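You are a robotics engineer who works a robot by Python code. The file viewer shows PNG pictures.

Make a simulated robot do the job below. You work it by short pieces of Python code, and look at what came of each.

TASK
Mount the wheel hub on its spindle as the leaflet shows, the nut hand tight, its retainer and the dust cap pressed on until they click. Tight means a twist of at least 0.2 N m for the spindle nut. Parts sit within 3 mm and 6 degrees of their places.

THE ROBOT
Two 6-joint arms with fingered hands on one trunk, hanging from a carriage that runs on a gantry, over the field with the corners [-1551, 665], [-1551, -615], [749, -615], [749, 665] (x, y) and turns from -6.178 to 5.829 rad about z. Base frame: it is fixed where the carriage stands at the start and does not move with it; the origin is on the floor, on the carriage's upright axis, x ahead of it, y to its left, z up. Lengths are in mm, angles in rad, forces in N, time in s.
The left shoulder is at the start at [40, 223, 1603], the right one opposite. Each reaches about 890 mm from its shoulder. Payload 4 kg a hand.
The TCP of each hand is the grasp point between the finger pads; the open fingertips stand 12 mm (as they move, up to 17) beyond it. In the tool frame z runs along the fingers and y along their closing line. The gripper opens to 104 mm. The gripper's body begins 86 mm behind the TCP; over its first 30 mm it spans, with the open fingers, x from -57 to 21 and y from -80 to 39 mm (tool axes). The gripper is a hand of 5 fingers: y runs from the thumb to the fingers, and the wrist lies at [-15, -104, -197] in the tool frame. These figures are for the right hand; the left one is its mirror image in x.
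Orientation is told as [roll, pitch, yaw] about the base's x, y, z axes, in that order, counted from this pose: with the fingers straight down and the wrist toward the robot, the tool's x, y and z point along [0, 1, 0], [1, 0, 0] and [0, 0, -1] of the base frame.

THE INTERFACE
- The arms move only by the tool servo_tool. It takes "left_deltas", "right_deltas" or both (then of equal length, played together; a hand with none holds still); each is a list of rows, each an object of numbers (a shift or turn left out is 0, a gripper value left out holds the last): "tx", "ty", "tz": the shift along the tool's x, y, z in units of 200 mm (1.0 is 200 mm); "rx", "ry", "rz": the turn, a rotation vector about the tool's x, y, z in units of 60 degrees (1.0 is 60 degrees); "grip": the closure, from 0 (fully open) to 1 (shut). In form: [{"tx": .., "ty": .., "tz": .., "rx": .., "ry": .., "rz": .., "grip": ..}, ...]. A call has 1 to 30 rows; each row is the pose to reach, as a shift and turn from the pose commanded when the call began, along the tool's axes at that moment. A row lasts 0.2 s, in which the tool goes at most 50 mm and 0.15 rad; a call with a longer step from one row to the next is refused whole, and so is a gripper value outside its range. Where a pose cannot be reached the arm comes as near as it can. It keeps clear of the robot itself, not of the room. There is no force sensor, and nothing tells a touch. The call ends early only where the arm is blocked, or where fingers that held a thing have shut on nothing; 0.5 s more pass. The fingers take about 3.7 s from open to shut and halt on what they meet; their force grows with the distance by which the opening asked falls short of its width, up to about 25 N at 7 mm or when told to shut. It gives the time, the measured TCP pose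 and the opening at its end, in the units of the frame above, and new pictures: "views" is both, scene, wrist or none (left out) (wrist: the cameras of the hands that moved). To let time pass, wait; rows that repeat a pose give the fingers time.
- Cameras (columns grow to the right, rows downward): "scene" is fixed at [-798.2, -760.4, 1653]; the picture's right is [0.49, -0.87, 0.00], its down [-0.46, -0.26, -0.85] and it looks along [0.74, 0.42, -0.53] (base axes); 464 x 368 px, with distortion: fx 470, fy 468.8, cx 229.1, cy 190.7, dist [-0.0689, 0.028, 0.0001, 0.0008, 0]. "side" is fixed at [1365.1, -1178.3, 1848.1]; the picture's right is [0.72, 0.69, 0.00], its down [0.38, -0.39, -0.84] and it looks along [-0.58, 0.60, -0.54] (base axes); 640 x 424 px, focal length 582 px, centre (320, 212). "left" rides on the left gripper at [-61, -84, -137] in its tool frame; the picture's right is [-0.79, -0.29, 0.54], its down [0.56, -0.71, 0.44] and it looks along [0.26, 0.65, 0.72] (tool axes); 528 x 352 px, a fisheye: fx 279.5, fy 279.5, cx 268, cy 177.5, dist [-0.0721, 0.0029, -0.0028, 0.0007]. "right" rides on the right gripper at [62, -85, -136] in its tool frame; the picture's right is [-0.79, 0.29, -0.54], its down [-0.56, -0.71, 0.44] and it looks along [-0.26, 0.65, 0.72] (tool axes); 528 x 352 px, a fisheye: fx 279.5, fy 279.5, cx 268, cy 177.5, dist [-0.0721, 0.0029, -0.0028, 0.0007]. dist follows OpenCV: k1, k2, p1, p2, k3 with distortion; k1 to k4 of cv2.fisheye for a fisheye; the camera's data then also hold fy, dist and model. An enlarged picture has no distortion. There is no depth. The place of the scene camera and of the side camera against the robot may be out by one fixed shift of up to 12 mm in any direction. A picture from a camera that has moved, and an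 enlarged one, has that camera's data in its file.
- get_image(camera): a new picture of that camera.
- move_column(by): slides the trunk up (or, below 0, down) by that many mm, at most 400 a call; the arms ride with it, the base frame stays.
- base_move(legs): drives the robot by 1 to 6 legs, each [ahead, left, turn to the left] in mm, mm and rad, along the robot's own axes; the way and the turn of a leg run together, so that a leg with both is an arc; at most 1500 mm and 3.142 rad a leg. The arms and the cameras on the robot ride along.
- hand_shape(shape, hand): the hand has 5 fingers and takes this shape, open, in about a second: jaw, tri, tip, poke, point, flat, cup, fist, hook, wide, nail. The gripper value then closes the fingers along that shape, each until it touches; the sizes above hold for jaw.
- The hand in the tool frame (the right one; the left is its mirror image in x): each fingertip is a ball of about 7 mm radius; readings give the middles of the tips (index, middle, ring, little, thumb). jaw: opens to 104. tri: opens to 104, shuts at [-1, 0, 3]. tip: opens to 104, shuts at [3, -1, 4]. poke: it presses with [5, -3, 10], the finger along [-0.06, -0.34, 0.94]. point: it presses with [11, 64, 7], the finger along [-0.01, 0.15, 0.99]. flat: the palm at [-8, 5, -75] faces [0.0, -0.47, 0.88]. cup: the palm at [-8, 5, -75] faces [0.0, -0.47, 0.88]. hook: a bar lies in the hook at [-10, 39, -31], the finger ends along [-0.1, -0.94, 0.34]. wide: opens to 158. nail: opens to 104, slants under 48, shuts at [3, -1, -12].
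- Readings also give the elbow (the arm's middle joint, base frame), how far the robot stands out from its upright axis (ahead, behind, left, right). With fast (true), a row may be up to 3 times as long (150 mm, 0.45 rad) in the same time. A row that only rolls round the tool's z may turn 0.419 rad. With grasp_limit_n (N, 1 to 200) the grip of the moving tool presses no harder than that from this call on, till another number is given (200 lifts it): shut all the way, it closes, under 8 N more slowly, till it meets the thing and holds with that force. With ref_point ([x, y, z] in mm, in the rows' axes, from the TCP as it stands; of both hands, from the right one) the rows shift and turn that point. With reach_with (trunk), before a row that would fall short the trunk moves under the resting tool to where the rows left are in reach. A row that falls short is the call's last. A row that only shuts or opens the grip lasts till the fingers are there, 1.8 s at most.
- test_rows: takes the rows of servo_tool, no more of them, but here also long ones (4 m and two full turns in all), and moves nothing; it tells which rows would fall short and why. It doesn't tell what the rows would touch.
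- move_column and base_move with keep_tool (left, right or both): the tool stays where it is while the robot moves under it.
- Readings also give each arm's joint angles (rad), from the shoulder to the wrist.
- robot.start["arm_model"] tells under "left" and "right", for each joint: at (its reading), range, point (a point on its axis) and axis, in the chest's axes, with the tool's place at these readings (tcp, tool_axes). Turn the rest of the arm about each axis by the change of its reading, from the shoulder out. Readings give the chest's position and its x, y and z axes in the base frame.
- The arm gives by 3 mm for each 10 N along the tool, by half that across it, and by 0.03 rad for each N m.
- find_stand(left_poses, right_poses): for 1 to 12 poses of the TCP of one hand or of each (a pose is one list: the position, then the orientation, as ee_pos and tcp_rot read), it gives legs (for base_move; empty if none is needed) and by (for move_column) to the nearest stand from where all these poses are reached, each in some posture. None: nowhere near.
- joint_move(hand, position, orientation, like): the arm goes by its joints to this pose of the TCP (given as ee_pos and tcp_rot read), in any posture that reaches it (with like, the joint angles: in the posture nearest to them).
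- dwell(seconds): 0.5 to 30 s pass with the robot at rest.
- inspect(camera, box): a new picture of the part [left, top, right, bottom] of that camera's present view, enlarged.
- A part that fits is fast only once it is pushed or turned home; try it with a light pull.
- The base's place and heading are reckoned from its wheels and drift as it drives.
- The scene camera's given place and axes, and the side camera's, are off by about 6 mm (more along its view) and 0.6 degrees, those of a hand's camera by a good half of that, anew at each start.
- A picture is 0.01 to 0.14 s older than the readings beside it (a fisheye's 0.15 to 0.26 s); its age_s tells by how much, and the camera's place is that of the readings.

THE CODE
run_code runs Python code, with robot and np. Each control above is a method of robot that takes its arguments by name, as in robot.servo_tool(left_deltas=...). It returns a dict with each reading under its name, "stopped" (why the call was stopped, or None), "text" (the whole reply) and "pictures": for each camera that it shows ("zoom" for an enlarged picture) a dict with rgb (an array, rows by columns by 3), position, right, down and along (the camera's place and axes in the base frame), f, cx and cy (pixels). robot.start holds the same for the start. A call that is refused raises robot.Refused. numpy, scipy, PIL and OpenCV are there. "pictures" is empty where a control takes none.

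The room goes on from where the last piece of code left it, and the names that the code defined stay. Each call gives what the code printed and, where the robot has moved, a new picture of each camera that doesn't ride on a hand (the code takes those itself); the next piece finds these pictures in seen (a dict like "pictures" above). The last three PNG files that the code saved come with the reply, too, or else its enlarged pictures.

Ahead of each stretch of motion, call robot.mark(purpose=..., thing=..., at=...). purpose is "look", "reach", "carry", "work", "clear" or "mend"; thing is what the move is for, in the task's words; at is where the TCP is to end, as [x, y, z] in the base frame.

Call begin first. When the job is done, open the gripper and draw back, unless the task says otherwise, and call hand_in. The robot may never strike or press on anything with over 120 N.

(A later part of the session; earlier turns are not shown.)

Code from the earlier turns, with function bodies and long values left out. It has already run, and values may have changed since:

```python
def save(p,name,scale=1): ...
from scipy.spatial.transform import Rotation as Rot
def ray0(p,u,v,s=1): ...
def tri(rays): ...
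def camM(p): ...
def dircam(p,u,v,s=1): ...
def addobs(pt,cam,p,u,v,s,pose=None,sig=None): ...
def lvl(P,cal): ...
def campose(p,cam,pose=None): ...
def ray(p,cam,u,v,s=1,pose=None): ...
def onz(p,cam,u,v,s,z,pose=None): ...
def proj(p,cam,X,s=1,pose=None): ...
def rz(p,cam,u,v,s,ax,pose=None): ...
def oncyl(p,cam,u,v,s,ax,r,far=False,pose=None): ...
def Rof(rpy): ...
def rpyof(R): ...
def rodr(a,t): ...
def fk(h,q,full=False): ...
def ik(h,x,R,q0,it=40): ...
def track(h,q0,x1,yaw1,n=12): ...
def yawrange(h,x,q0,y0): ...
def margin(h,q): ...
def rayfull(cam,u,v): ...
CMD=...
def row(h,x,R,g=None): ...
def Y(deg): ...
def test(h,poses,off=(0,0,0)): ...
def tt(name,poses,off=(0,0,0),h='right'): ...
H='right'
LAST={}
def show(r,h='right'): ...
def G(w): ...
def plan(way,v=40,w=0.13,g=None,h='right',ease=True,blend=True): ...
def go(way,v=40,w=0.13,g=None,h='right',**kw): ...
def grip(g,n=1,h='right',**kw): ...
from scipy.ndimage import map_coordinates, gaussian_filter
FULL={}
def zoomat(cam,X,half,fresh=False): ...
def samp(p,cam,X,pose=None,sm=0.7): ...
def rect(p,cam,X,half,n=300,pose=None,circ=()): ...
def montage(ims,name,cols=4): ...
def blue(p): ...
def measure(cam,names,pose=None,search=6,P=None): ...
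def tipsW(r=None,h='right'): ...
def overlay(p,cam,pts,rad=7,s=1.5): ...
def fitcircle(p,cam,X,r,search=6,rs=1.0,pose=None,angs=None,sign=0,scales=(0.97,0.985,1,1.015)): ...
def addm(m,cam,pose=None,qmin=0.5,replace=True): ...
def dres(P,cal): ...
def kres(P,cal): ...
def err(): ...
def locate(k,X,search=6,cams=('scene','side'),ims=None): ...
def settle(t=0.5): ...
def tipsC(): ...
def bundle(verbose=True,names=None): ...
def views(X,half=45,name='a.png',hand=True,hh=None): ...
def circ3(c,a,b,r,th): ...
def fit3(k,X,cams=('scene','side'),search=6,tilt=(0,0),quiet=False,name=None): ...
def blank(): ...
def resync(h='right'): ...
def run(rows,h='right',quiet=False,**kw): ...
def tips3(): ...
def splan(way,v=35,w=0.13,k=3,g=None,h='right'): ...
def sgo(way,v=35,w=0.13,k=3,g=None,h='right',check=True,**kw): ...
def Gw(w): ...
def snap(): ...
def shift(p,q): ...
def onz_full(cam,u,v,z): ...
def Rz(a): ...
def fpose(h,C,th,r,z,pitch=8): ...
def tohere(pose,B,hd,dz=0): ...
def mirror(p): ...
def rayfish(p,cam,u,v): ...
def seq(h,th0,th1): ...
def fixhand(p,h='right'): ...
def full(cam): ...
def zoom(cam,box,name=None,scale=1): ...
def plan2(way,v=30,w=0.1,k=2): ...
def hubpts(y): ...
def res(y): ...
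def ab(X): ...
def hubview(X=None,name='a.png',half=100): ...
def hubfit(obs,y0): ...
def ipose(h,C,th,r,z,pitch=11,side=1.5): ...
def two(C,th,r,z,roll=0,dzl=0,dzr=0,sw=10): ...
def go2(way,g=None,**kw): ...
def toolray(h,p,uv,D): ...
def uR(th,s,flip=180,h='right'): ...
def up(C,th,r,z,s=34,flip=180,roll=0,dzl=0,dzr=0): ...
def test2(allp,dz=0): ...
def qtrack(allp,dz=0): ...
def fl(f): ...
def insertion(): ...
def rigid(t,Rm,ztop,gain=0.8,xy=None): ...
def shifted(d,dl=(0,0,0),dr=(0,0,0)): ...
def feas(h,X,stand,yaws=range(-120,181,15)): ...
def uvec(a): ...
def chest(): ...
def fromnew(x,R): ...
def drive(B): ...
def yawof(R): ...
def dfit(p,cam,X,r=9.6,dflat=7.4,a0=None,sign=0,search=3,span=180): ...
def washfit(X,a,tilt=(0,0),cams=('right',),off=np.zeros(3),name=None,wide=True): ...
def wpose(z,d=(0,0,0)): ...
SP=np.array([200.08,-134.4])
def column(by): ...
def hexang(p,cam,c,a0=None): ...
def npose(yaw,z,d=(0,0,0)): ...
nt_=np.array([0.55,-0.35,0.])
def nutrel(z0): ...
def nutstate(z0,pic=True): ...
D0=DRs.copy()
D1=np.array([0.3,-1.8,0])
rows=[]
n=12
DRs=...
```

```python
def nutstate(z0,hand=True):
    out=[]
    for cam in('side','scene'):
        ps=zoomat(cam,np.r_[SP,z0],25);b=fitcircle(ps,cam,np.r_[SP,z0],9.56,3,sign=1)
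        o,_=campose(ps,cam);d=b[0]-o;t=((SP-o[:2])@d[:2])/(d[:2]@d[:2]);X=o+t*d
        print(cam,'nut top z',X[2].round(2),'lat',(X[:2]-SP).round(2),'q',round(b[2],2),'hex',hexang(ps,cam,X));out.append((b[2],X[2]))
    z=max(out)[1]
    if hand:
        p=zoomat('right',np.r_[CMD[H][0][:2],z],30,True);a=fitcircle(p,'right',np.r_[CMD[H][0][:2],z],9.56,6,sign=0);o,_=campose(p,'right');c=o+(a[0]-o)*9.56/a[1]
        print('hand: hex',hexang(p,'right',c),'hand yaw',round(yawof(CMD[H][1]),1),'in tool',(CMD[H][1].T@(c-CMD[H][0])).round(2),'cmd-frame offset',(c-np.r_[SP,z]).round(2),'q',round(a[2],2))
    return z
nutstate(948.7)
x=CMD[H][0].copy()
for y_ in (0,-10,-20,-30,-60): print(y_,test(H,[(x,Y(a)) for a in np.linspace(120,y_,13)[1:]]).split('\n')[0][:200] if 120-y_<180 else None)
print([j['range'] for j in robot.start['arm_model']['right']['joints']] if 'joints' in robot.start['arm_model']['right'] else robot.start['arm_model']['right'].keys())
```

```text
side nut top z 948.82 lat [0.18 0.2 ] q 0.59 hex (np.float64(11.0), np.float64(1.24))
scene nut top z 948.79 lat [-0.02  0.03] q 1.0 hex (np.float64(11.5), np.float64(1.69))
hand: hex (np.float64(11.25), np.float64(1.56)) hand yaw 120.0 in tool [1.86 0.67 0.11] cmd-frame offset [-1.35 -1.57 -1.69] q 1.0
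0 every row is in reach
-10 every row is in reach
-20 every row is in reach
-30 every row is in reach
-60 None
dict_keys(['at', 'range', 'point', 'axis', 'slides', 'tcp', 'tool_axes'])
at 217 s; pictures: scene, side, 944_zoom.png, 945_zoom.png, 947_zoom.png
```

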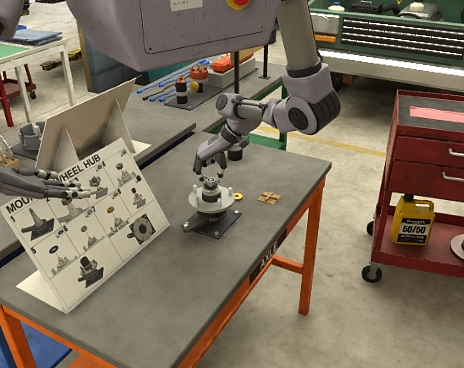

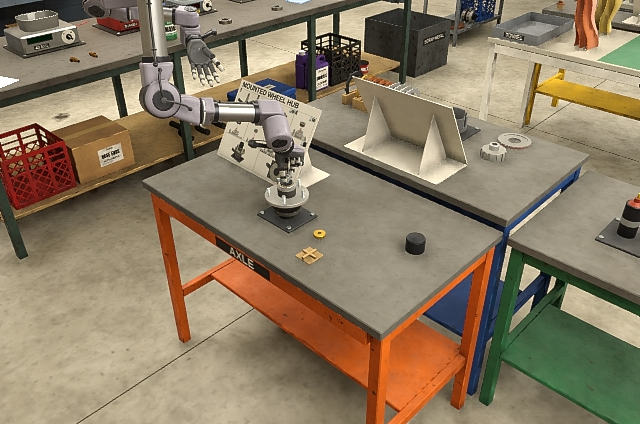

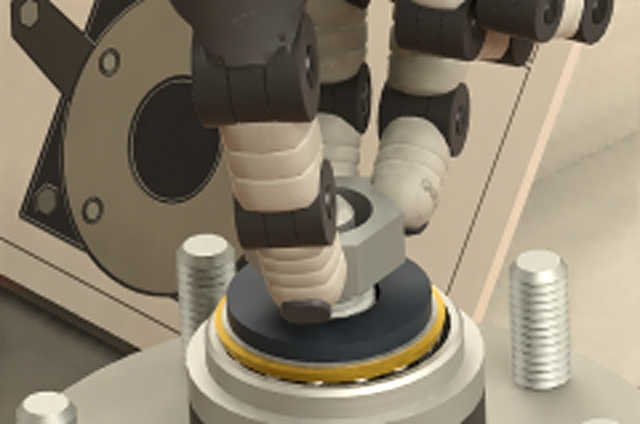

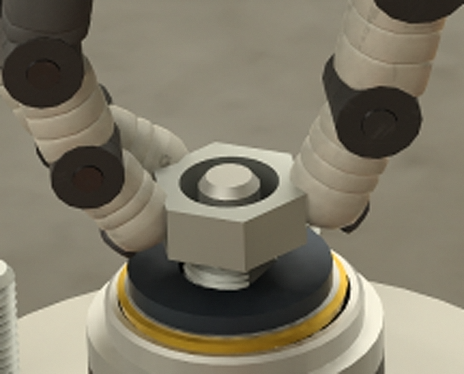

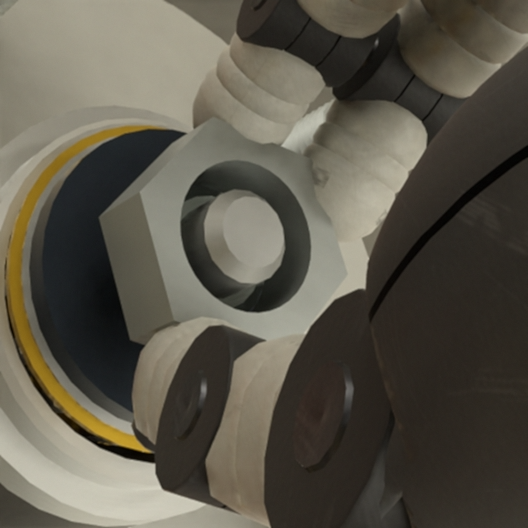

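```python
print(robot.start['arm_model']['right']['range'])
for tot in (150,170,190,210,240):
    rr=[dict(rz=a/60) for a in np.arange(10,tot+1,10)]
    print(120-tot,robot.test_rows(right_deltas=rr)['text'].split('\n')[0][:300])
for tot in (90,100,110,120,130):
    rr=[dict(rz=-a/60) for a in np.arange(10,tot+1,10)]
    print(120+tot,robot.test_rows(right_deltas=rr)['text'].split('\n')[0][:300])
print(row(H,CMD[H][0],Y(110)))
blank()
```

```text
[[-1.15192, 2.96706], [-0.40143, 2.56563], [0.0, 0.0], [0.03491, 2.51327], [-2.86234, 2.86234], [-2.00713, 2.00713], [-3.00197, 3.00197]]
-30 every row is in reach
-50 every row is in reach
-70 every row is in reach
-90 every row is in reach
-120 right hand would fall short: row 23, 24 (row 23: joint 6 at its end (1 is at the shoulder); short by 1.0 mm and 0.105 rad; no clear posture reaches the last pose from here; it does with the tool turned by [0.07, -0.244, 0.0] rad about the base axes; with reach_with the robot looks for a place from w
210 every row is in reach
220 every row is in reach
230 every row is in reach
240 every row is in reach
250 right hand would fall short: row 13 (row 13: joint 6 at its end (1 is at the shoulder); short by 1.0 mm and 0.192 rad; no clear posture reaches the last pose from here; it does with the tool turned by [-0.087, -0.244, 0.0] rad about the base axes; with reach_with the robot looks for a place from whi
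{'tx': 0.0, 'ty': 0.0, 'tz': 0.0, 'rx': 0.0, 'ry': 0.0, 'rz': 0.1666666666666666}
at 217 s; pictures: scene, side, z.png
```

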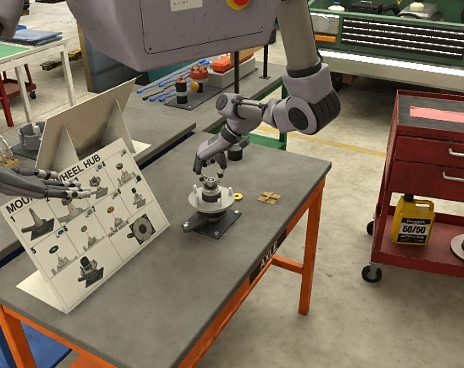

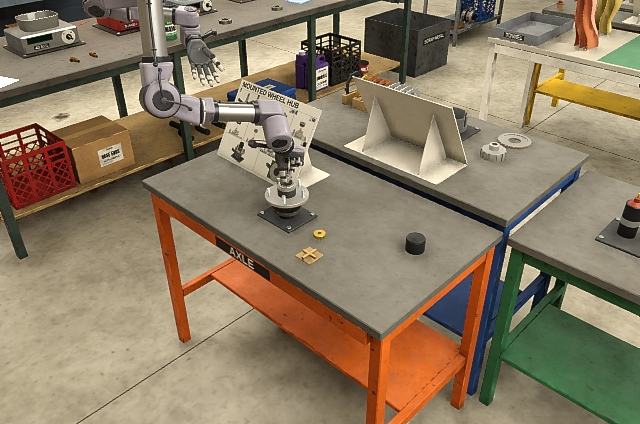

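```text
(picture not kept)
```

```python
YAW=120.
def rollrun(seq,quiet=False,**kw):
    """seq: (xyz,yaw,g) with unwrapped room yaw; one call"""
    global YAW
    x0,Ra=CMD[H];rr=[]
    for x,y,g in seq:
        t=Ra.T@(np.array(x)-x0)/200;d=dict(tx=float(t[0]),ty=float(t[1]),tz=float(t[2]),rz=float((YAW-y)/60))
        if g is not None: d['grip']=float(g)
        rr.append(d)
    r=robot.servo_tool(right_deltas=rr,**kw);FULL.pop('right',None)
    CMD[H]=[np.array(seq[-1][0],float),Y(seq[-1][1])];YAW=seq[-1][1];show(r)
    if r['stopped']: print(r['text'][:400]);raise RuntimeError('stopped')
    return r
D0=DRs.copy();D1=np.array([-1.0,-1.5,0]);n0=nt_.copy();n1=np.array([1.4,0.4,0])
seq=[];n=22
for i in range(1,n+1):
    f=i/n;b=min(1,i/5);DRs=D0+(D1-D0)*b;nt_=n0+(n1-n0)*b;y_=120-180*f;seq.append((npose(y_,947.2)[0],y_,None))
rollrun(seq);settle();nutstate(948.0);print(LAST['right_fingertips'],LAST['right_elbow'])
views(np.array([SP[0],SP[1],940.]),35)
```

```text
t 221.2 stopped None | pos [ 196.5 -137.4  947.2] rpy(deg) [  0.3  -0.3 -23.2] w 20.8 | err [-1.2 -1.1  0. ] [ 0.07 -0.45 36.8 ] | q [-0.12 -0.2   0.    1.26 -0.91 -1.27  1.88] chest [-194.0, -331.9, 1599.2]
t 221.7 stopped None | pos [ 196.5 -137.3  947.2] rpy(deg) [  0.2  -0.3 -23.2] w 20.8 | err [-1.2 -1.   0. ] [-0.02 -0.37 36.8 ] | q [-0.12 -0.2   0.    1.26 -0.9  -1.27  1.88] chest [-193.9, -332.0, 1599.2]
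side nut top z 950.2 lat [0.46 0.52] q 0.42 hex (np.float64(5.5), np.float64(1.04))
scene nut top z 948.14 lat [-0.01  0.02] q 0.98 hex (np.float64(46.25), np.float64(1.61))
hand: hex (np.float64(9.5), np.float64(1.6)) hand yaw -60.0 in tool [ 2.66  1.63 -0.08] cmd-frame offset [ 0.71 -1.93 -0.86] q 1.0
[[6.9, 17.4, 4.3], [-10.0, 16.1, 3.8], [-27.5, -3.3, -66.3], [-43.8, -6.9, -71.7], [1.4, -17.2, 3.4]] [-43.6, -363.6, 1260.0]
at 222 s; pictures: scene, side, a.png
```

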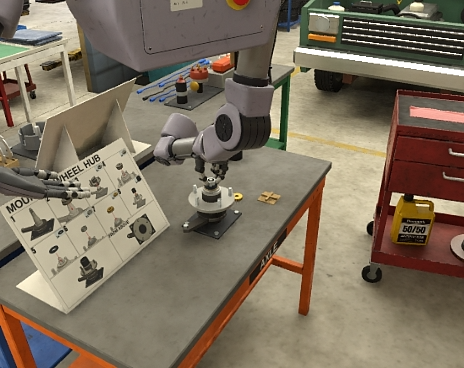

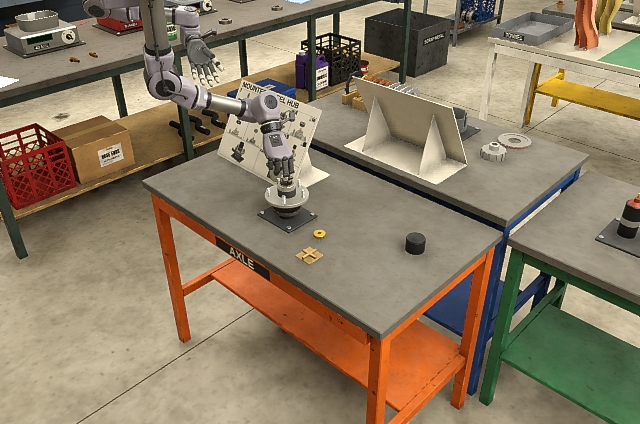

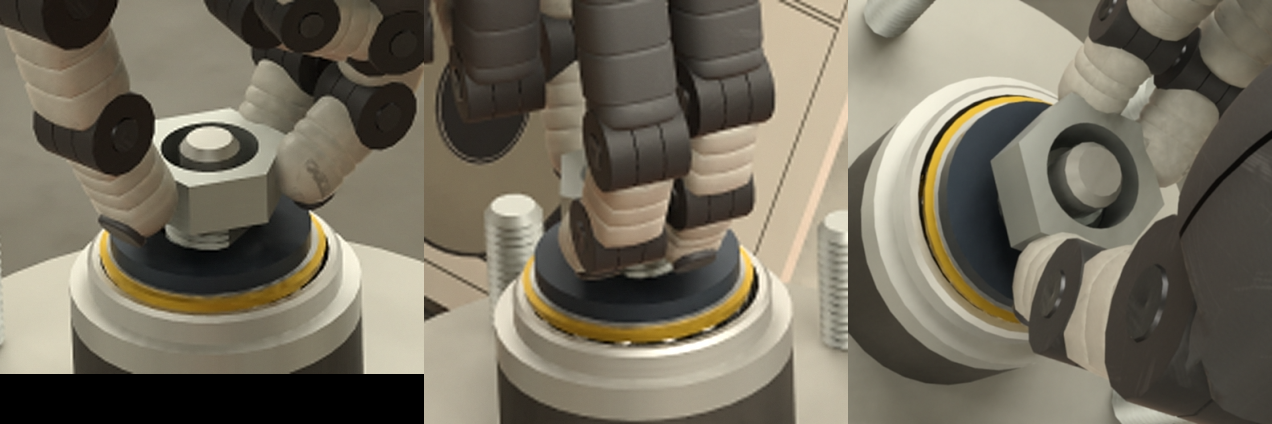

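```python
print(robot.test_rows(right_deltas=[dict(rz=a/60) for a in (0,2,5,10,20,30)])['text'][:900])
print([k for k in LAST.keys()])
blank()
```

```text
right hand would fall short: row 3, 4, 5, 6 (row 3: the arm would meet the robot's body; short by 0.0 mm and 0.087 rad; another posture of the arm reaches the last pose; with reach_with the robot looks for a place from which the rows are in reach)
right fingertips at the last pose, as now bent (base frame): [[213.0, -147.0, 943.0], [197.0, -155.0, 943.0], [172.0, -149.0, 1013.0], [157.0, -157.0, 1018.0], [186.0, -122.0, 944.0]]
['stopped', 'text', 'time_s', 'left_ee_pos', 'left_tcp_rot', 'left_width', 'left_shape', 'left_fingertips', 'left_joint angles', 'left_elbow', 'right_ee_pos', 'right_tcp_rot', 'right_width', 'right_shape', 'right_fingertips', 'right_joint angles', 'right_elbow', "right joints allow a turn about the tool's z of", 'trunk travel left (down, up)', 'robot x, y, heading', 'stands out', 'chest position', 'chest axes', 'pictures', 'stopped in row 4 (right hand)', "left joints allow a turn about the tool's z of", 'right hand out of reach, approached as far as the arm can']
at 222 s; pictures: scene, side, z.png
```

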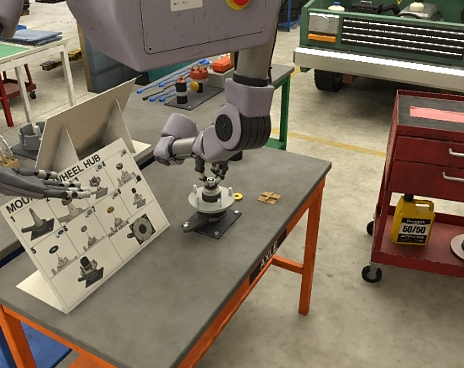

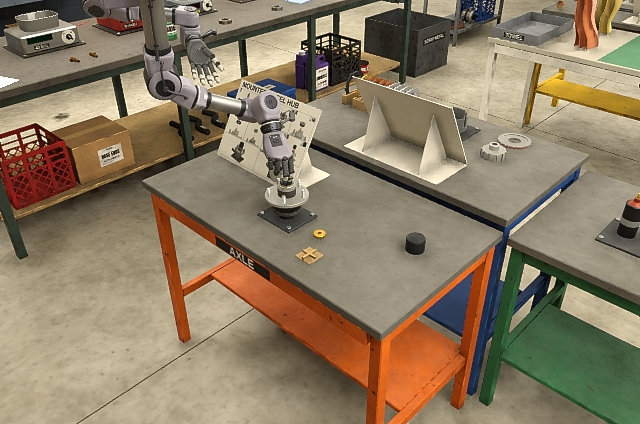

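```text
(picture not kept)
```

```python
YAW=-23.18;CMD[H]=list(npose(YAW,947.2));print(CMD[H][0])
robot.mark(purpose='work',thing='spindle nut',at=[float(v) for v in np.r_[SP,947.5]])
nt_=np.array([0.,0.,0.]);DRs=np.array([-0.6,-1.6,0])
xc=np.r_[SP,948.0]+DRs
def ease(n,k=2):
    w=np.minimum(np.minimum(np.arange(1,n+1),np.arange(n,0,-1))/(k+0.5),1);return np.cumsum(w)/w.sum()
seq=[(CMD[H][0].copy(),YAW,G(43)),(xc,YAW+6,None)]+[(xc,YAW+6+(222-YAW-6)*f,None) for f in ease(14,1)]
rollrun(seq);settle();nutstate(948.1);print(LAST['right_fingertips'])
views(np.array([SP[0],SP[1],940.]),40)
```

```text
[ 198.1612 -137.0295  947.2   ]
t 226.5 stopped None | pos [ 197.7 -135.   947.5] rpy(deg) [  -0.2    0.1 -138.3] w 43.8 | err [-1.8  1.  -0.5] [ 0.25  0.07 -0.25] | q [ 0.25  0.05  0.    1.04  0.31 -1.89 -2.73] chest [-194.1, -331.9, 1599.2]
t 227.0 stopped None | pos [ 197.7 -135.   947.6] rpy(deg) [  -0.2    0.1 -138.4] w 43.8 | err [-1.8  1.  -0.4] [ 0.2   0.03 -0.37] | q [ 0.25  0.05  0.    1.04  0.31 -1.89 -2.73] chest [-194.0, -331.9, 1599.2]
side nut top z 948.13 lat [-0.01 -0.01] q 0.99 hex (np.float64(46.5), np.float64(1.83))
scene nut top z 946.28 lat [-1.09  1.73] q 0.46 hex (np.float64(29.25), np.float64(1.1))
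hand: hex (np.float64(46.5), np.float64(2.23)) hand yaw -138.0 in tool [ 1.52 -1.74 -0.21] cmd-frame offset [ 1.71 -1.57  0.08] q 1.0
[[8.3, 29.3, 3.8], [-10.0, 28.9, 4.7], [-25.7, -7.2, -54.6], [-41.8, -10.0, -61.7], [-0.5, -28.5, 2.8]]
at 227 s; pictures: scene, side, a.png
```

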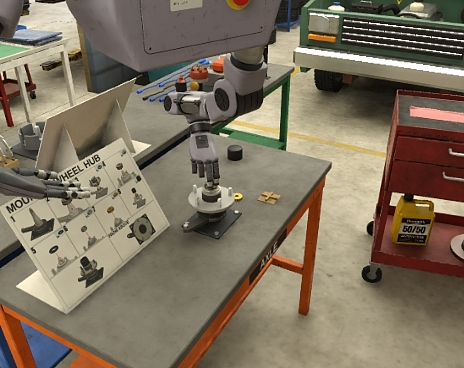

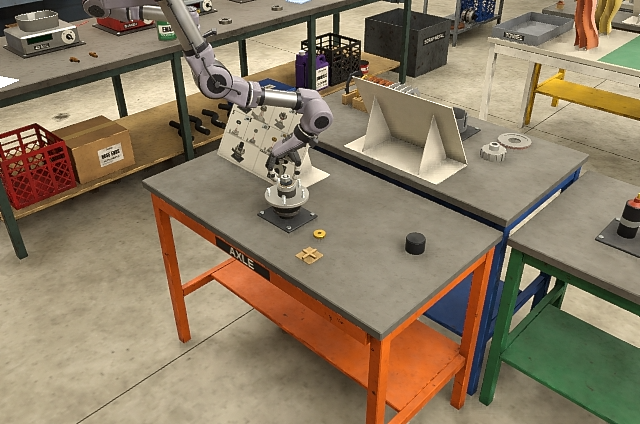

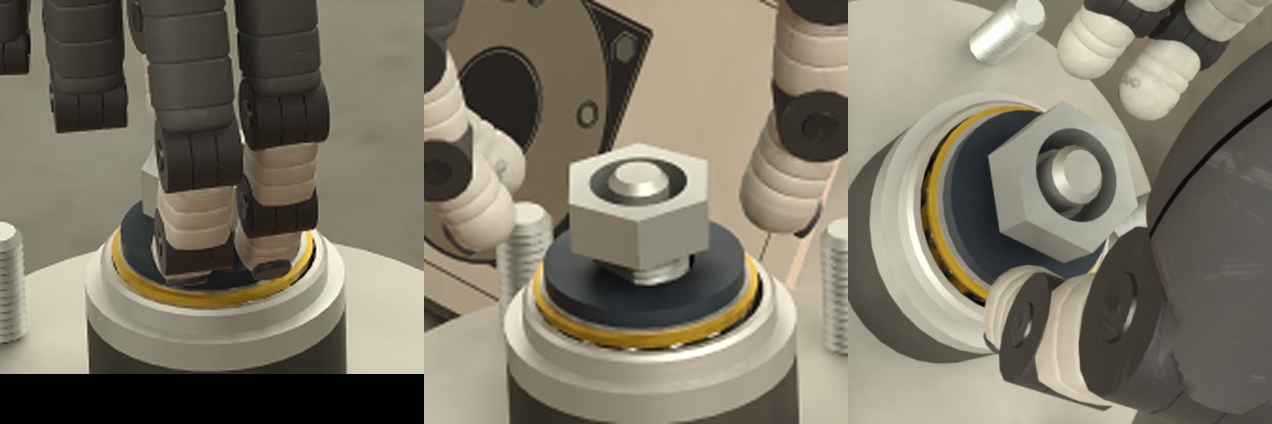

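```python
def cpos(y_,z,nt=(-0.3,0.1)):
    dx=np.interp(y_,[-20,50,120,170,222],[0.3,-0.4,-0.8,0.3,1.7]);return np.r_[SP+[dx,-1.45],z]-Y(y_)@np.r_[nt,0]
def stroke(z0,y1=-18.,f=10,zmin=943.4):
    y0=YAW;n=int(np.ceil((y0-y1)/8.58))
    zz=lambda y_: max(z0-0.2-(y0-y_)/240,zmin)
    seq=[(cpos(y0,zz(y0)),y0,G(32)),(cpos(y0,zz(y0)),y0,G(17))]+[(cpos(y_,zz(y_)),y_,None) for y_ in np.linspace(y0,y1,n+1)[1:]]
    rollrun(seq,grasp_limit_n=f);print(LAST['right_fingertips'])
    e=np.degrees(Rot.from_matrix(Rof(LAST['right_tcp_rot'])@CMD[H][1].T).as_rotvec())
    assert abs(e[2])<2,e
    return nutstate(z0-(y0-y1)/240,False)
def back(y1=222.):
    xc=np.r_[SP+[0.5,-1.45],CMD[H][0][2]+0.2]
    seq=[(CMD[H][0].copy(),YAW,G(43)),(xc,YAW+6,None)]+[(xc,YAW+6+(y1-YAW-6)*f,None) for f in ease(max(3,int(np.ceil((y1-YAW-6)/18))+1),1)]
    rollrun(seq)
zn=stroke(948.13)
assert abs(zn-947.13)<0.25
back();zn=stroke(zn)
views(np.array([SP[0],SP[1],940.]),40)
```

```text
t 233.9 stopped None | pos [ 198.2 -136.1  946.5] rpy(deg) [  0.6   0.1 -18. ] w 23.3 | err [-2.2 -0.6 -0.4] [ 0.58 -0.07 -0.05] | q [-0.14 -0.2   0.    1.28 -0.91 -1.21  1.82] chest [-194.1, -332.1, 1599.1]
[[6.4, 18.3, 4.6], [-9.9, 16.9, 3.1], [-26.5, -4.2, -66.6], [-42.8, -6.2, -70.2], [1.6, -18.2, 2.0]]
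side nut top z 947.11 lat [-0.27 -0.3 ] q 0.57 hex (np.float64(53.0), np.float64(1.28))
scene nut top z 947.11 lat [-0.01  0.02] q 0.9 hex (np.float64(53.75), np.float64(1.63))
t 238.5 stopped None | pos [ 197.4 -135.   946.5] rpy(deg) [  -0.5    0.3 -138. ] w 43.0 | err [-3.2  0.8 -0.6] [ 0.57  0.05 -0.02] | q [ 0.25  0.06  0.    1.04  0.31 -1.88 -2.74] chest [-194.1, -331.9, 1599.2]
t 245.5 stopped None | pos [ 198.1 -135.7  946.4] rpy(deg) [  0.4   0.1 -18.1] w 21.7 | err [-2.3 -0.2  0.5] [ 0.42 -0.02 -0.11] | q [-0.14 -0.19  0.    1.28 -0.91 -1.21  1.82] chest [-193.9, -332.0, 1599.2]
[[6.4, 17.4, 3.9], [-9.9, 17.0, 4.4], [-26.9, -3.9, -65.9], [-43.0, -7.5, -70.1], [1.1, -19.0, 3.0]]
side nut top z 945.98 lat [-0.07 -0.08] q 0.5 hex (np.float64(56.0), np.float64(1.27))
scene nut top z 946.07 lat [-0.02  0.03] q 0.84 hex (np.float64(56.25), np.float64(1.61))
at 245 s; pictures: scene, side, a.png
```

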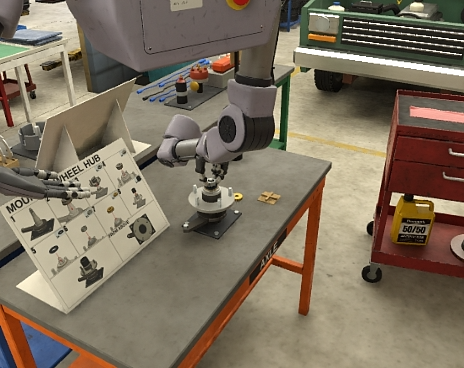

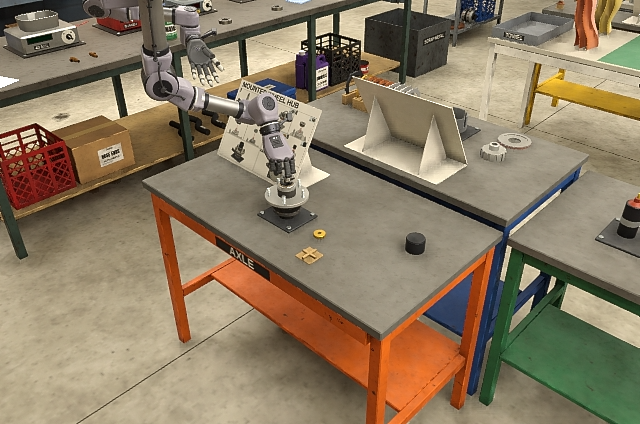

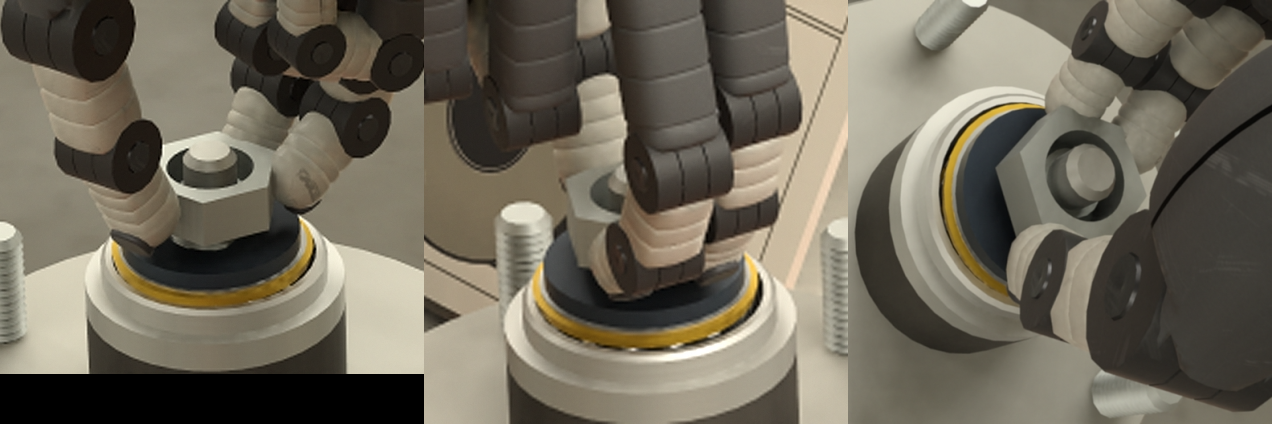

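```python
def stroke(z0,y1=-18.,f=10,zmin=943.4):
    y0=YAW;n=int(np.ceil((y0-y1)/8.58))
    zz=lambda y_: max(z0-0.2-(y0-y_)/240,zmin)
    seq=[(CMD[H][0].copy(),y0,G(17))]+[(cpos(y_,zz(y_)),y_,None) for y_ in np.linspace(y0,y1,n+1)[1:]]
    rollrun(seq,grasp_limit_n=f);print(LAST['right_fingertips'])
    e=np.degrees(Rot.from_matrix(Rof(LAST['right_tcp_rot'])@CMD[H][1].T).as_rotvec())
    assert abs(e[2])<2,e
    return nutstate(z0-(y0-y1)/240,False)
def back(y1,z):
    xc=np.r_[SP+[0.5,-1.45],z]
    seq=[(CMD[H][0].copy(),YAW,G(43)),(xc,YAW+7,None)]+[(xc,YAW+7+(y1-YAW-14)*f,None) for f in ease(max(2,int(np.ceil((y1-YAW-14)/19))+1),1)]+[(cpos(y1,z),y1,None)]
    rollrun(seq)
for k in range(3):
    z0=zn;back(226.,max(zn-0.2,943.4));zn=stroke(zn)
    if abs(zn-(z0-1))>0.25: print('differs');break
views(np.array([SP[0],SP[1],938.]),35)
```

```text
t 250.4 stopped None | pos [ 200.5 -134.4  944.7] rpy(deg) [  -0.1    0.1 -133.8] w 43.4 | err [-1.6  1.6 -1.2] [0.08 0.   0.21] | q [ 0.26  0.04  0.    1.    0.25 -1.88 -2.81] chest [-194.0, -331.9, 1599.2]
t 257.6 stopped None | pos [ 199.4 -135.8  944.5] rpy(deg) [  0.2   0.  -17.9] w 21.4 | err [-1.  -0.3 -0.4] [ 0.22 -0.07  0.07] | q [-0.14 -0.19  0.    1.27 -0.91 -1.21  1.82] chest [-193.9, -332.1, 1599.2]
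[[6.2, 17.3, 4.7], [-10.6, 17.1, 2.4], [-27.3, -4.8, -66.3], [-43.3, -6.1, -71.0], [1.7, -19.4, 3.2]]
side nut top z 945.0 lat [0.06 0.07] q 0.56 hex (np.float64(54.0), np.float64(1.22))
scene nut top z 945.0 lat [-0.02  0.03] q 0.81 hex (np.float64(54.5), np.float64(1.59))
t 262.6 stopped None | pos [ 199.8 -135.2  945.2] rpy(deg) [  -0.1    0.1 -134. ] w 44.0 | err [-2.3  0.8  0.4] [0.12 0.04 0.04] | q [ 0.27  0.04  0.    1.    0.25 -1.88 -2.81] chest [-194.0, -331.9, 1599.2]
t 269.7 stopped None | pos [ 198.9 -136.9  944.1] rpy(deg) [  0.5  -0.1 -18.2] w 21.9 | err [-1.5 -1.4  0.3] [ 0.47 -0.21 -0.16] | q [-0.14 -0.19  0.    1.27 -0.91 -1.2   1.83] chest [-194.5, -332.3, 1599.6]
[[6.8, 18.7, 4.0], [-8.8, 16.3, 3.8], [-27.8, -3.9, -66.3], [-42.4, -7.4, -71.5], [-0.3, -17.5, 3.1]]
side nut top z 943.86 lat [-0.29 -0.33] q 0.51 hex (np.float64(50.0), np.float64(1.26))
scene nut top z 943.94 lat [-0.01  0.01] q 0.8 hex (np.float64(54.25), np.float64(1.64))
t 274.5 stopped None | pos [ 200.6 -135.7  944.1] rpy(deg) [  -0.3    0.4 -134. ] w 43.8 | err [-1.5  0.3  0.4] [ 0.53 -0.03  0.04] | q [ 0.26  0.04  0.    1.    0.26 -1.87 -2.81] chest [-194.4, -332.2, 1599.6]
t 281.6 stopped None | pos [ 197.2 -136.3  942.6] rpy(deg) [  0.4   0.1 -18.2] w 22.6 | err [-3.2 -0.8 -0.8] [ 0.4  -0.07 -0.16] | q [-0.14 -0.19  0.    1.26 -0.91 -1.2   1.83] chest [-194.5, -332.4, 1599.6]
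[[6.2, 18.6, 4.6], [-10.0, 17.2, 3.9], [-26.8, -4.7, -65.4], [-42.3, -7.1, -70.7], [0.9, -17.7, 2.9]]
side nut top z 942.88 lat [-0.36 -0.41] q 0.5 hex (np.float64(57.25), np.float64(1.2))
scene nut top z 942.88 lat [-0.02  0.03] q 0.67 hex (np.float64(56.5), np.float64(1.58))
at 282 s; pictures: scene, side, a.png
```

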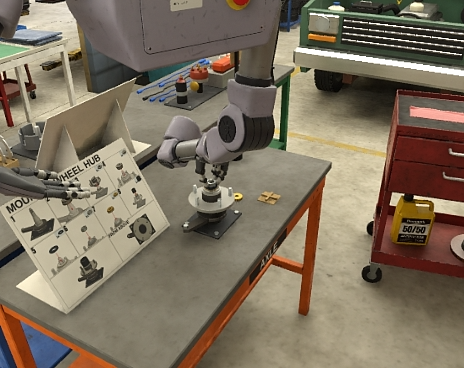

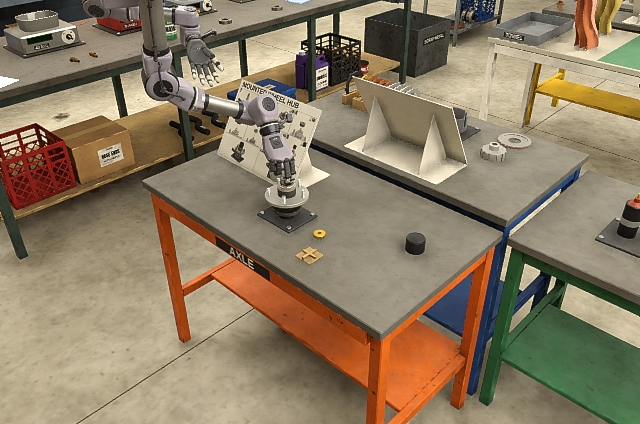

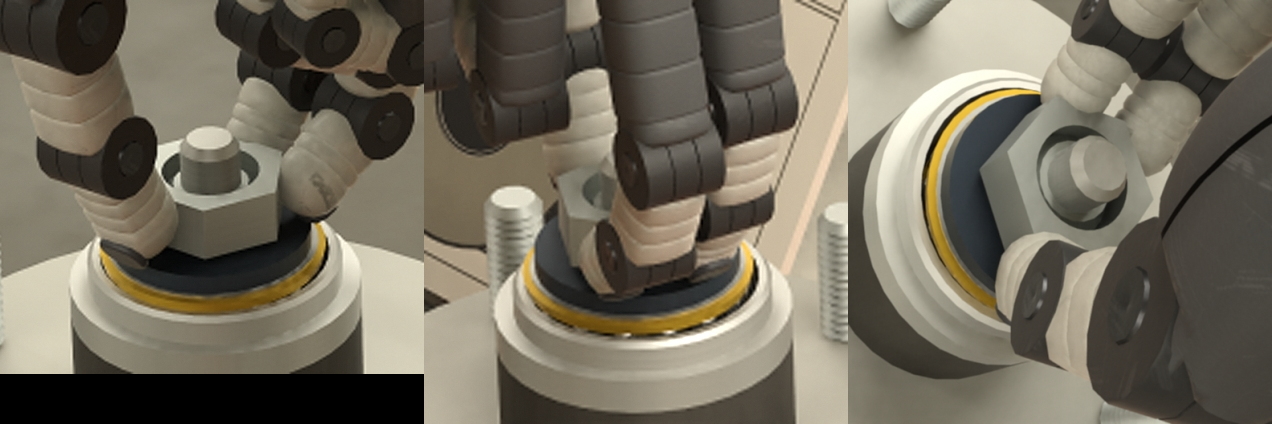

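```python
back(228.,943.2);settle(0.5) if False else None
nutstate(942.88,False)
pa,pb=views(np.array([SP[0],SP[1],936.]),26,name='b.png',hand=False)
def turn(y1,step=8.5,g=None,z=943.0,**kw):
    n=int(np.ceil(abs(YAW-y1)/step))
    seq=([(CMD[H][0].copy(),YAW,g)] if g is not None else [])+[(cpos(y_,z),y_,None) for y_ in np.linspace(YAW,y1,n+1)[1:]]
    rollrun(seq,**kw);print(LAST['right_fingertips'])
turn(110.,g=G(15),grasp_limit_n=20)
settle();nutstate(942.4)
views(np.array([SP[0],SP[1],938.]),35)
```

```text
t 286.5 stopped None | pos [ 200.4 -136.   942.9] rpy(deg) [  -0.1    0.2 -132.1] w 43.4 | err [-1.7 -0.  -0.3] [ 0.21 -0.11 -0.07] | q [ 0.27  0.04  0.    0.98  0.22 -1.87 -2.84] chest [-194.2, -332.2, 1599.6]
side nut top z 942.83 lat [-0.01 -0.01] q 0.64 hex (np.float64(56.0), np.float64(1.71))
scene nut top z 942.78 lat [ 0.06 -0.1 ] q 0.53 hex (np.float64(56.0), np.float64(1.38))
t 290.6 stopped None | pos [ 200.2 -136.   942.3] rpy(deg) [ -0.2  -0.1 109.8] w 22.0 | err [ 1.1  0.  -0.7] [ 0.19 -0.18 -0.16] | q [-0.26  0.25  0.    1.61  0.79 -0.91 -0.99] chest [-193.7, -331.7, 1599.0]
[[6.8, 17.7, 2.8], [-9.9, 17.1, 3.7], [-26.7, -4.2, -65.4], [-42.8, -7.6, -71.2], [-0.5, -18.0, 2.8]]
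t 291.1 stopped None | pos [ 200.2 -135.9  942.2] rpy(deg) [ -0.3  -0.1 109.8] w 22.0 | err [ 1.1  0.1 -0.8] [ 0.17 -0.3  -0.22] | q [-0.26  0.25  0.    1.61  0.78 -0.91 -0.99] chest [-193.6, -331.9, 1599.0]
side nut top z 942.41 lat [-0.06 -0.07] q 0.54 hex (np.float64(1.25), np.float64(1.27))
scene nut top z 942.34 lat [-0.02  0.04] q 0.64 hex (np.float64(3.25), np.float64(1.41))
hand: hex (np.float64(1.75), np.float64(1.49)) hand yaw 110.0 in tool [ 0.03  0.94 -0.06] cmd-frame offset [-1.34 -0.78  0.72] q 0.84
at 291 s; pictures: scene, side, b.png, a.png
```

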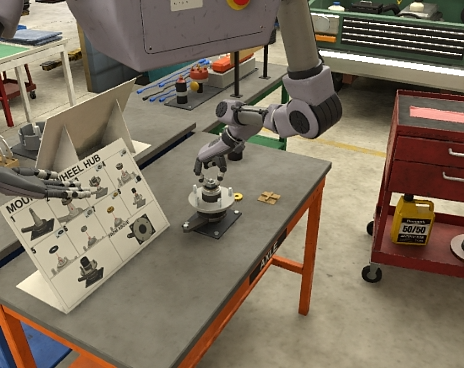

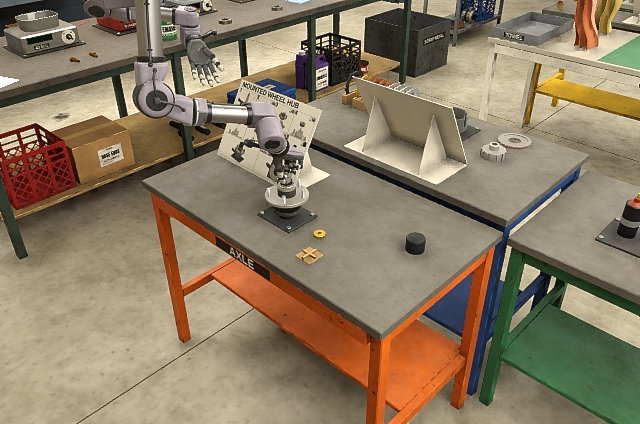

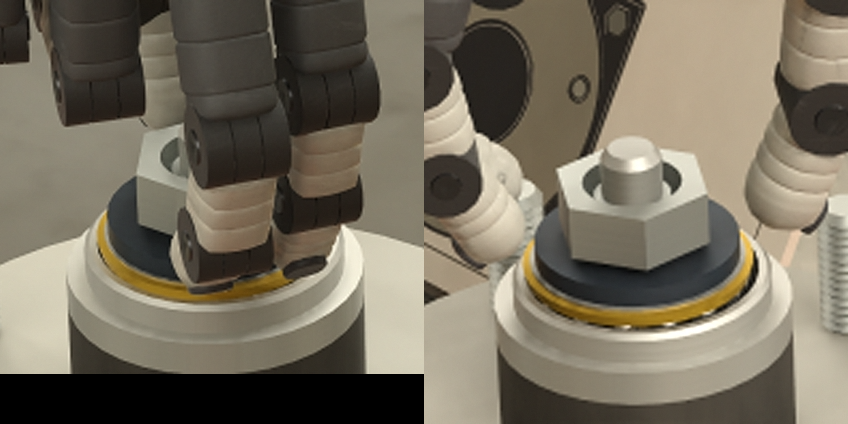

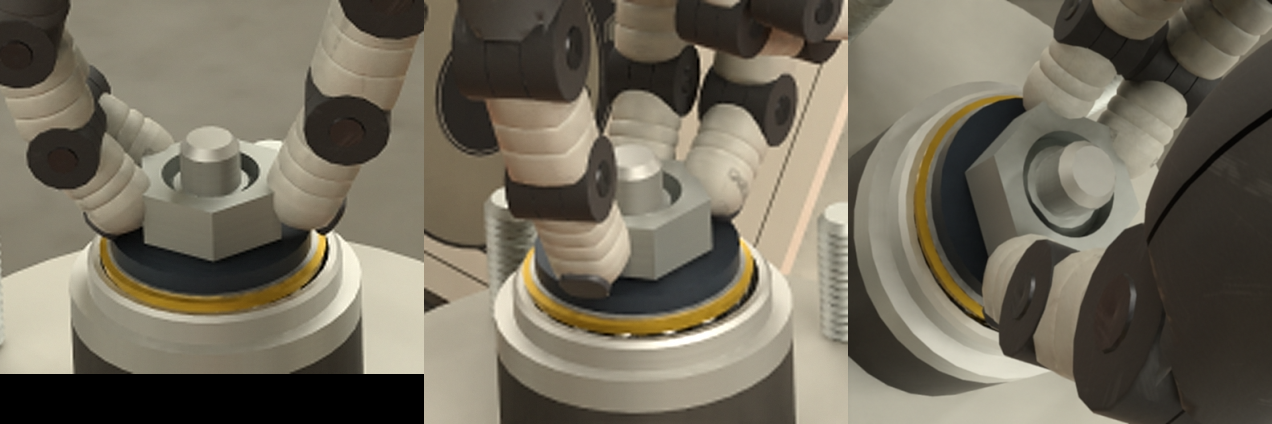

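```python
turn(85.,step=5,grasp_limit_n=30)
settle();nutstate(942.3)
views(np.array([SP[0],SP[1],938.]),30)
```

```text
t 292.5 stopped None | pos [ 199.9 -136.4  942.3] rpy(deg) [ 0.1 -0.1 84.7] w 21.0 | err [ 0.7 -0.5 -0.7] [ 0.06  0.05 -0.32] | q [-0.34  0.13  0.    1.64  0.42 -0.7  -0.47] chest [-193.7, -332.0, 1599.0]
[[6.4, 18.1, 4.0], [-9.9, 17.1, 3.7], [-26.7, -4.2, -65.4], [-42.8, -7.6, -71.2], [-0.1, -16.7, 1.8]]
t 293.0 stopped None | pos [ 200.1 -136.4  942.3] rpy(deg) [-0.1 -0.1 84.7] w 21.5 | err [ 0.9 -0.5 -0.7] [ 0.05 -0.06 -0.32] | q [-0.34  0.13  0.    1.64  0.42 -0.7  -0.47] chest [-193.7, -332.0, 1599.0]
side nut top z 942.22 lat [-0. -0.] q 0.68 hex (np.float64(34.5), np.float64(1.56))
scene nut top z 942.28 lat [-0.03  0.04] q 0.66 hex (np.float64(36.5), np.float64(1.49))
hand: hex (np.float64(36.25), np.float64(1.69)) hand yaw 85.0 in tool [ 0.33  1.23 -0.05] cmd-frame offset [-1.13 -0.27  0.84] q 0.87
at 293 s; pictures: scene, side, a.png
```

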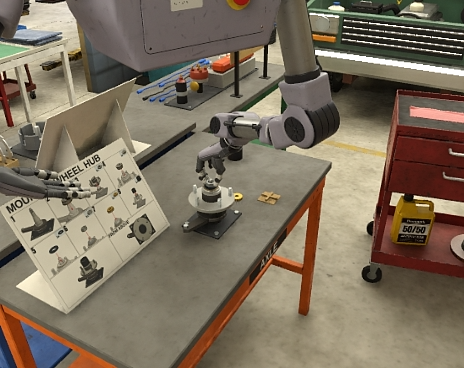

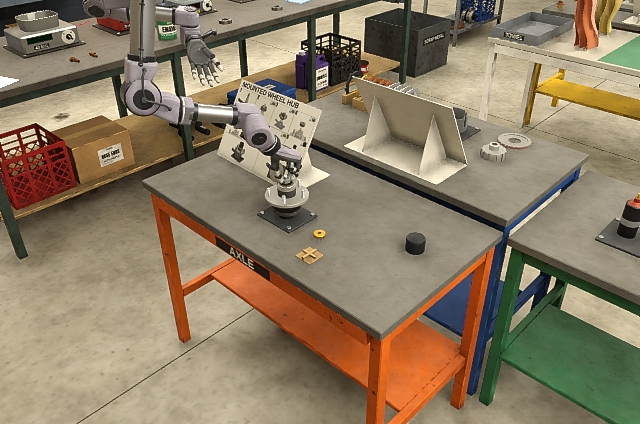

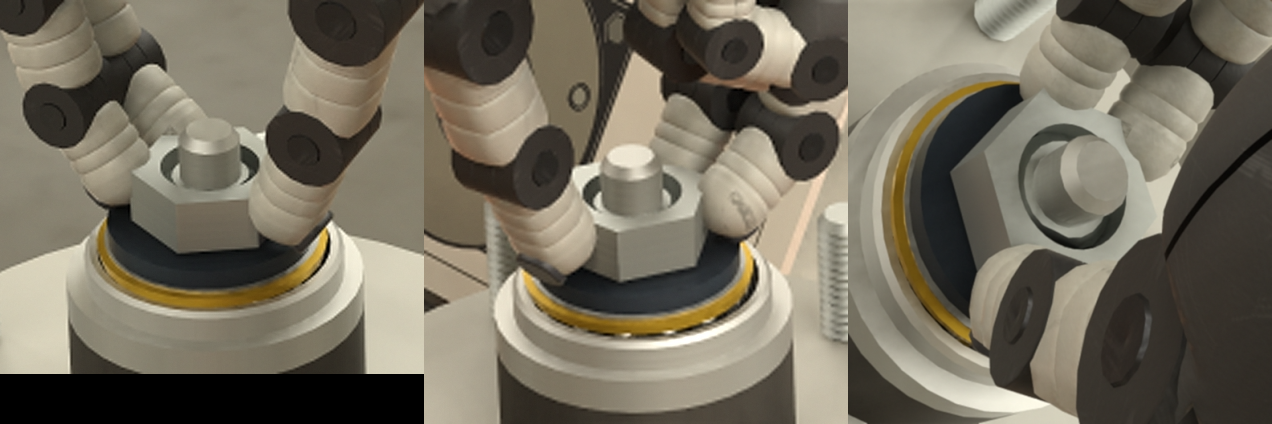

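```python
turn(45.,step=5)
settle();nutstate(942.1)
views(np.array([SP[0],SP[1],938.]),30)
```

```text
t 295.0 stopped None | pos [ 199.1 -137.   942.4] rpy(deg) [ 0.3 -0.1 44.6] w 21.6 | err [-0.3 -1.3 -0.6] [ 0.28  0.12 -0.37] | q [-0.35 -0.06  0.    1.51 -0.47 -0.59  0.67] chest [-194.0, -332.0, 1599.0]
[[6.5, 17.3, 2.9], [-9.9, 17.1, 3.7], [-26.7, -4.2, -65.4], [-42.8, -7.6, -71.2], [0.6, -17.0, 1.9]]
t 295.5 stopped None | pos [ 199.1 -136.9  942.3] rpy(deg) [ 0.3 -0.1 44.6] w 21.6 | err [-0.3 -1.2 -0.7] [ 0.28  0.12 -0.37] | q [-0.35 -0.06  0.    1.51 -0.48 -0.59  0.67] chest [-193.9, -332.0, 1599.0]
side nut top z 942.04 lat [-0.01 -0.01] q 0.66 hex (np.float64(56.0), np.float64(1.36))
scene nut top z 941.98 lat [ 0.21 -0.33] q 0.53 hex (np.float64(3.0), np.float64(1.07))
hand: hex (np.float64(55.0), np.float64(1.6)) hand yaw 45.0 in tool [ 0.73  1.52 -0.27] cmd-frame offset [-0.07  0.28  1.23] q 0.87
at 295 s; pictures: scene, side, a.png
```

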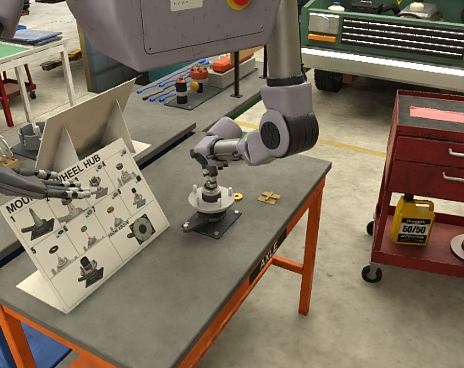

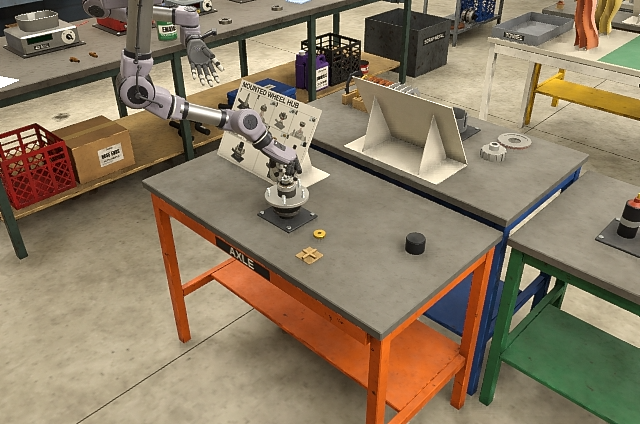

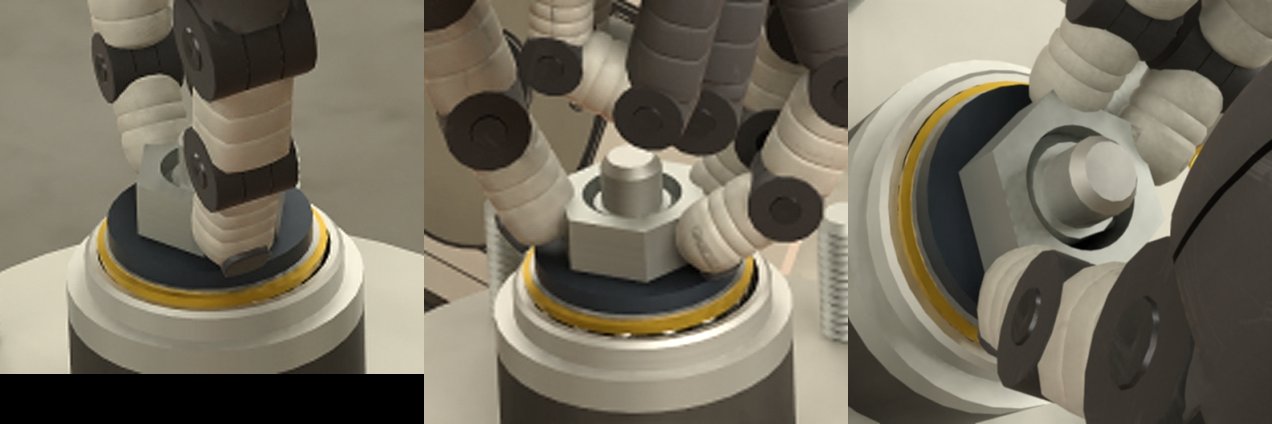

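```python
turn(-15.,step=6)
settle();nutstate(941.8)
views(np.array([SP[0],SP[1],938.]),30)
```

```text
t 298.2 stopped None | pos [ 197.6 -134.9  942.4] rpy(deg) [  0.1   0.1 -14.9] w 21.3 | err [-2.7  0.6 -0.6] [0.08 0.1  0.1 ] | q [-0.15 -0.19  0.    1.27 -0.92 -1.17  1.78] chest [-195.7, -331.5, 1598.9]
[[6.5, 17.3, 2.9], [-9.9, 17.1, 3.7], [-26.7, -4.2, -65.4], [-42.8, -7.6, -71.2], [0.0, -17.0, 2.7]]
t 298.7 stopped None | pos [ 197.6 -134.8  942.4] rpy(deg) [  0.1   0.1 -14.9] w 21.3 | err [-2.7  0.7 -0.6] [0.08 0.1  0.1 ] | q [-0.15 -0.19  0.    1.27 -0.92 -1.17  1.78] chest [-195.7, -331.6, 1599.0]
side nut top z 941.89 lat [0.39 0.44] q 0.51 hex (np.float64(9.25), np.float64(1.1))
scene nut top z 941.79 lat [-0.03  0.04] q 0.66 hex (np.float64(57.25), np.float64(1.52))
hand: hex (np.float64(56.25), np.float64(1.89)) hand yaw -15.0 in tool [0.77 1.54 0.07] cmd-frame offset [ 1.92 -0.79  1.13] q 0.82
at 299 s; pictures: scene, side, a.png
```

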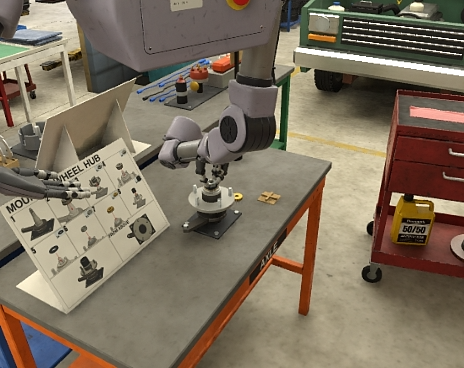

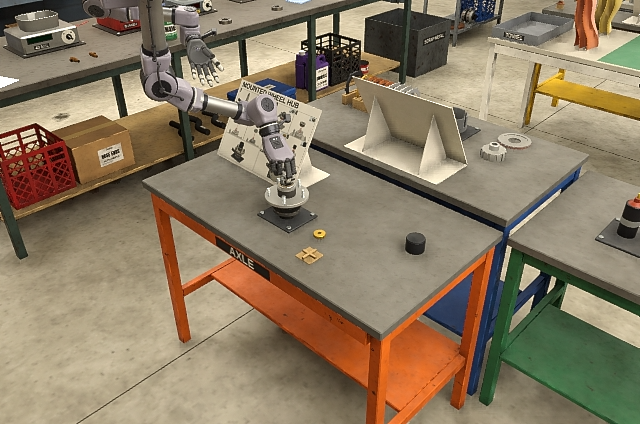

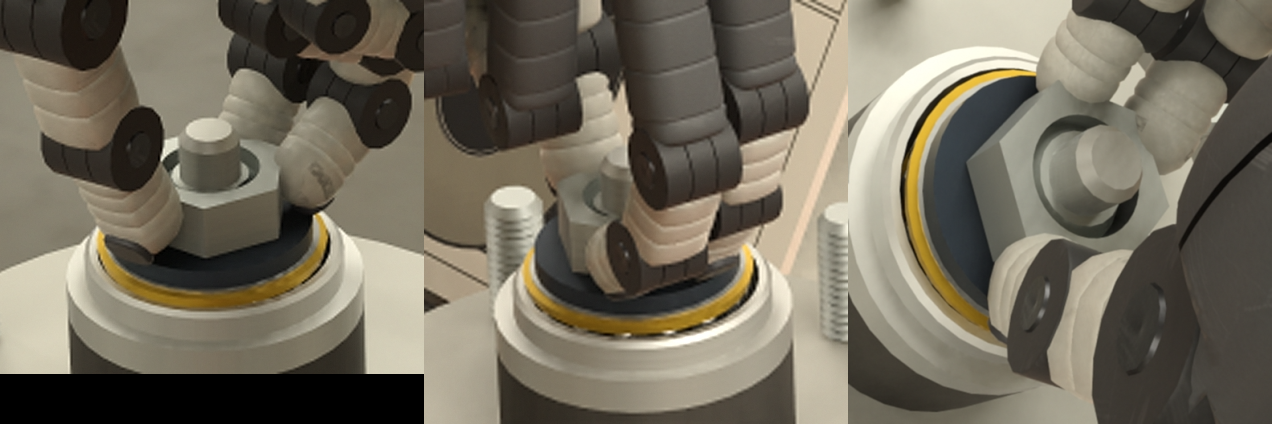

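```python
def nutedges(cam,a,zt):
    p=zoomat(cam,np.r_[SP,936.],22);o,_=campose(p,cam);v=(o[:2]-SP)/np.linalg.norm(o[:2]-SP)
    for k in range(6):
        an=np.radians(a+60*k);n=np.array([np.cos(an),np.sin(an)])
        if n@v<0.5: continue
        t=np.array([-n[1],n[0]]);zs=np.arange(927,944,0.05);s=np.linspace(-4,4,17)
        Q=np.zeros((len(s),len(zs),3));Q[...,:2]=(SP+13.45*n+s[:,None]*t)[:,None,:];Q[...,2]=zs
        I=np.median(samp(p,cam,Q).sum(-1),0);g=gaussian_filter(I,3,order=1);kb=np.argmax(g*(zs<934));kt=np.argmax(np.abs(g)*(abs(zs-zt)<1))
        print(cam,'flat',round(a+60*k),'bottom',zs[kb].round(2),'top',zs[kt].round(2))
    c,r,q=fitcircle(p,cam,np.r_[SP,930.3],19.85,1,sign=0);print('washer',(c[:2]-SP).round(2),round(r,2),round(q,2))
    return p
p=nutedges('scene',57,941.8);save(p,'a.png',2)
```

```text
scene flat 177 bottom 930.65 top 941.6
scene flat 237 bottom 930.75 top 941.75
washer [0.1  0.63] 20.03 0.56
at 299 s; pictures: a.png
```

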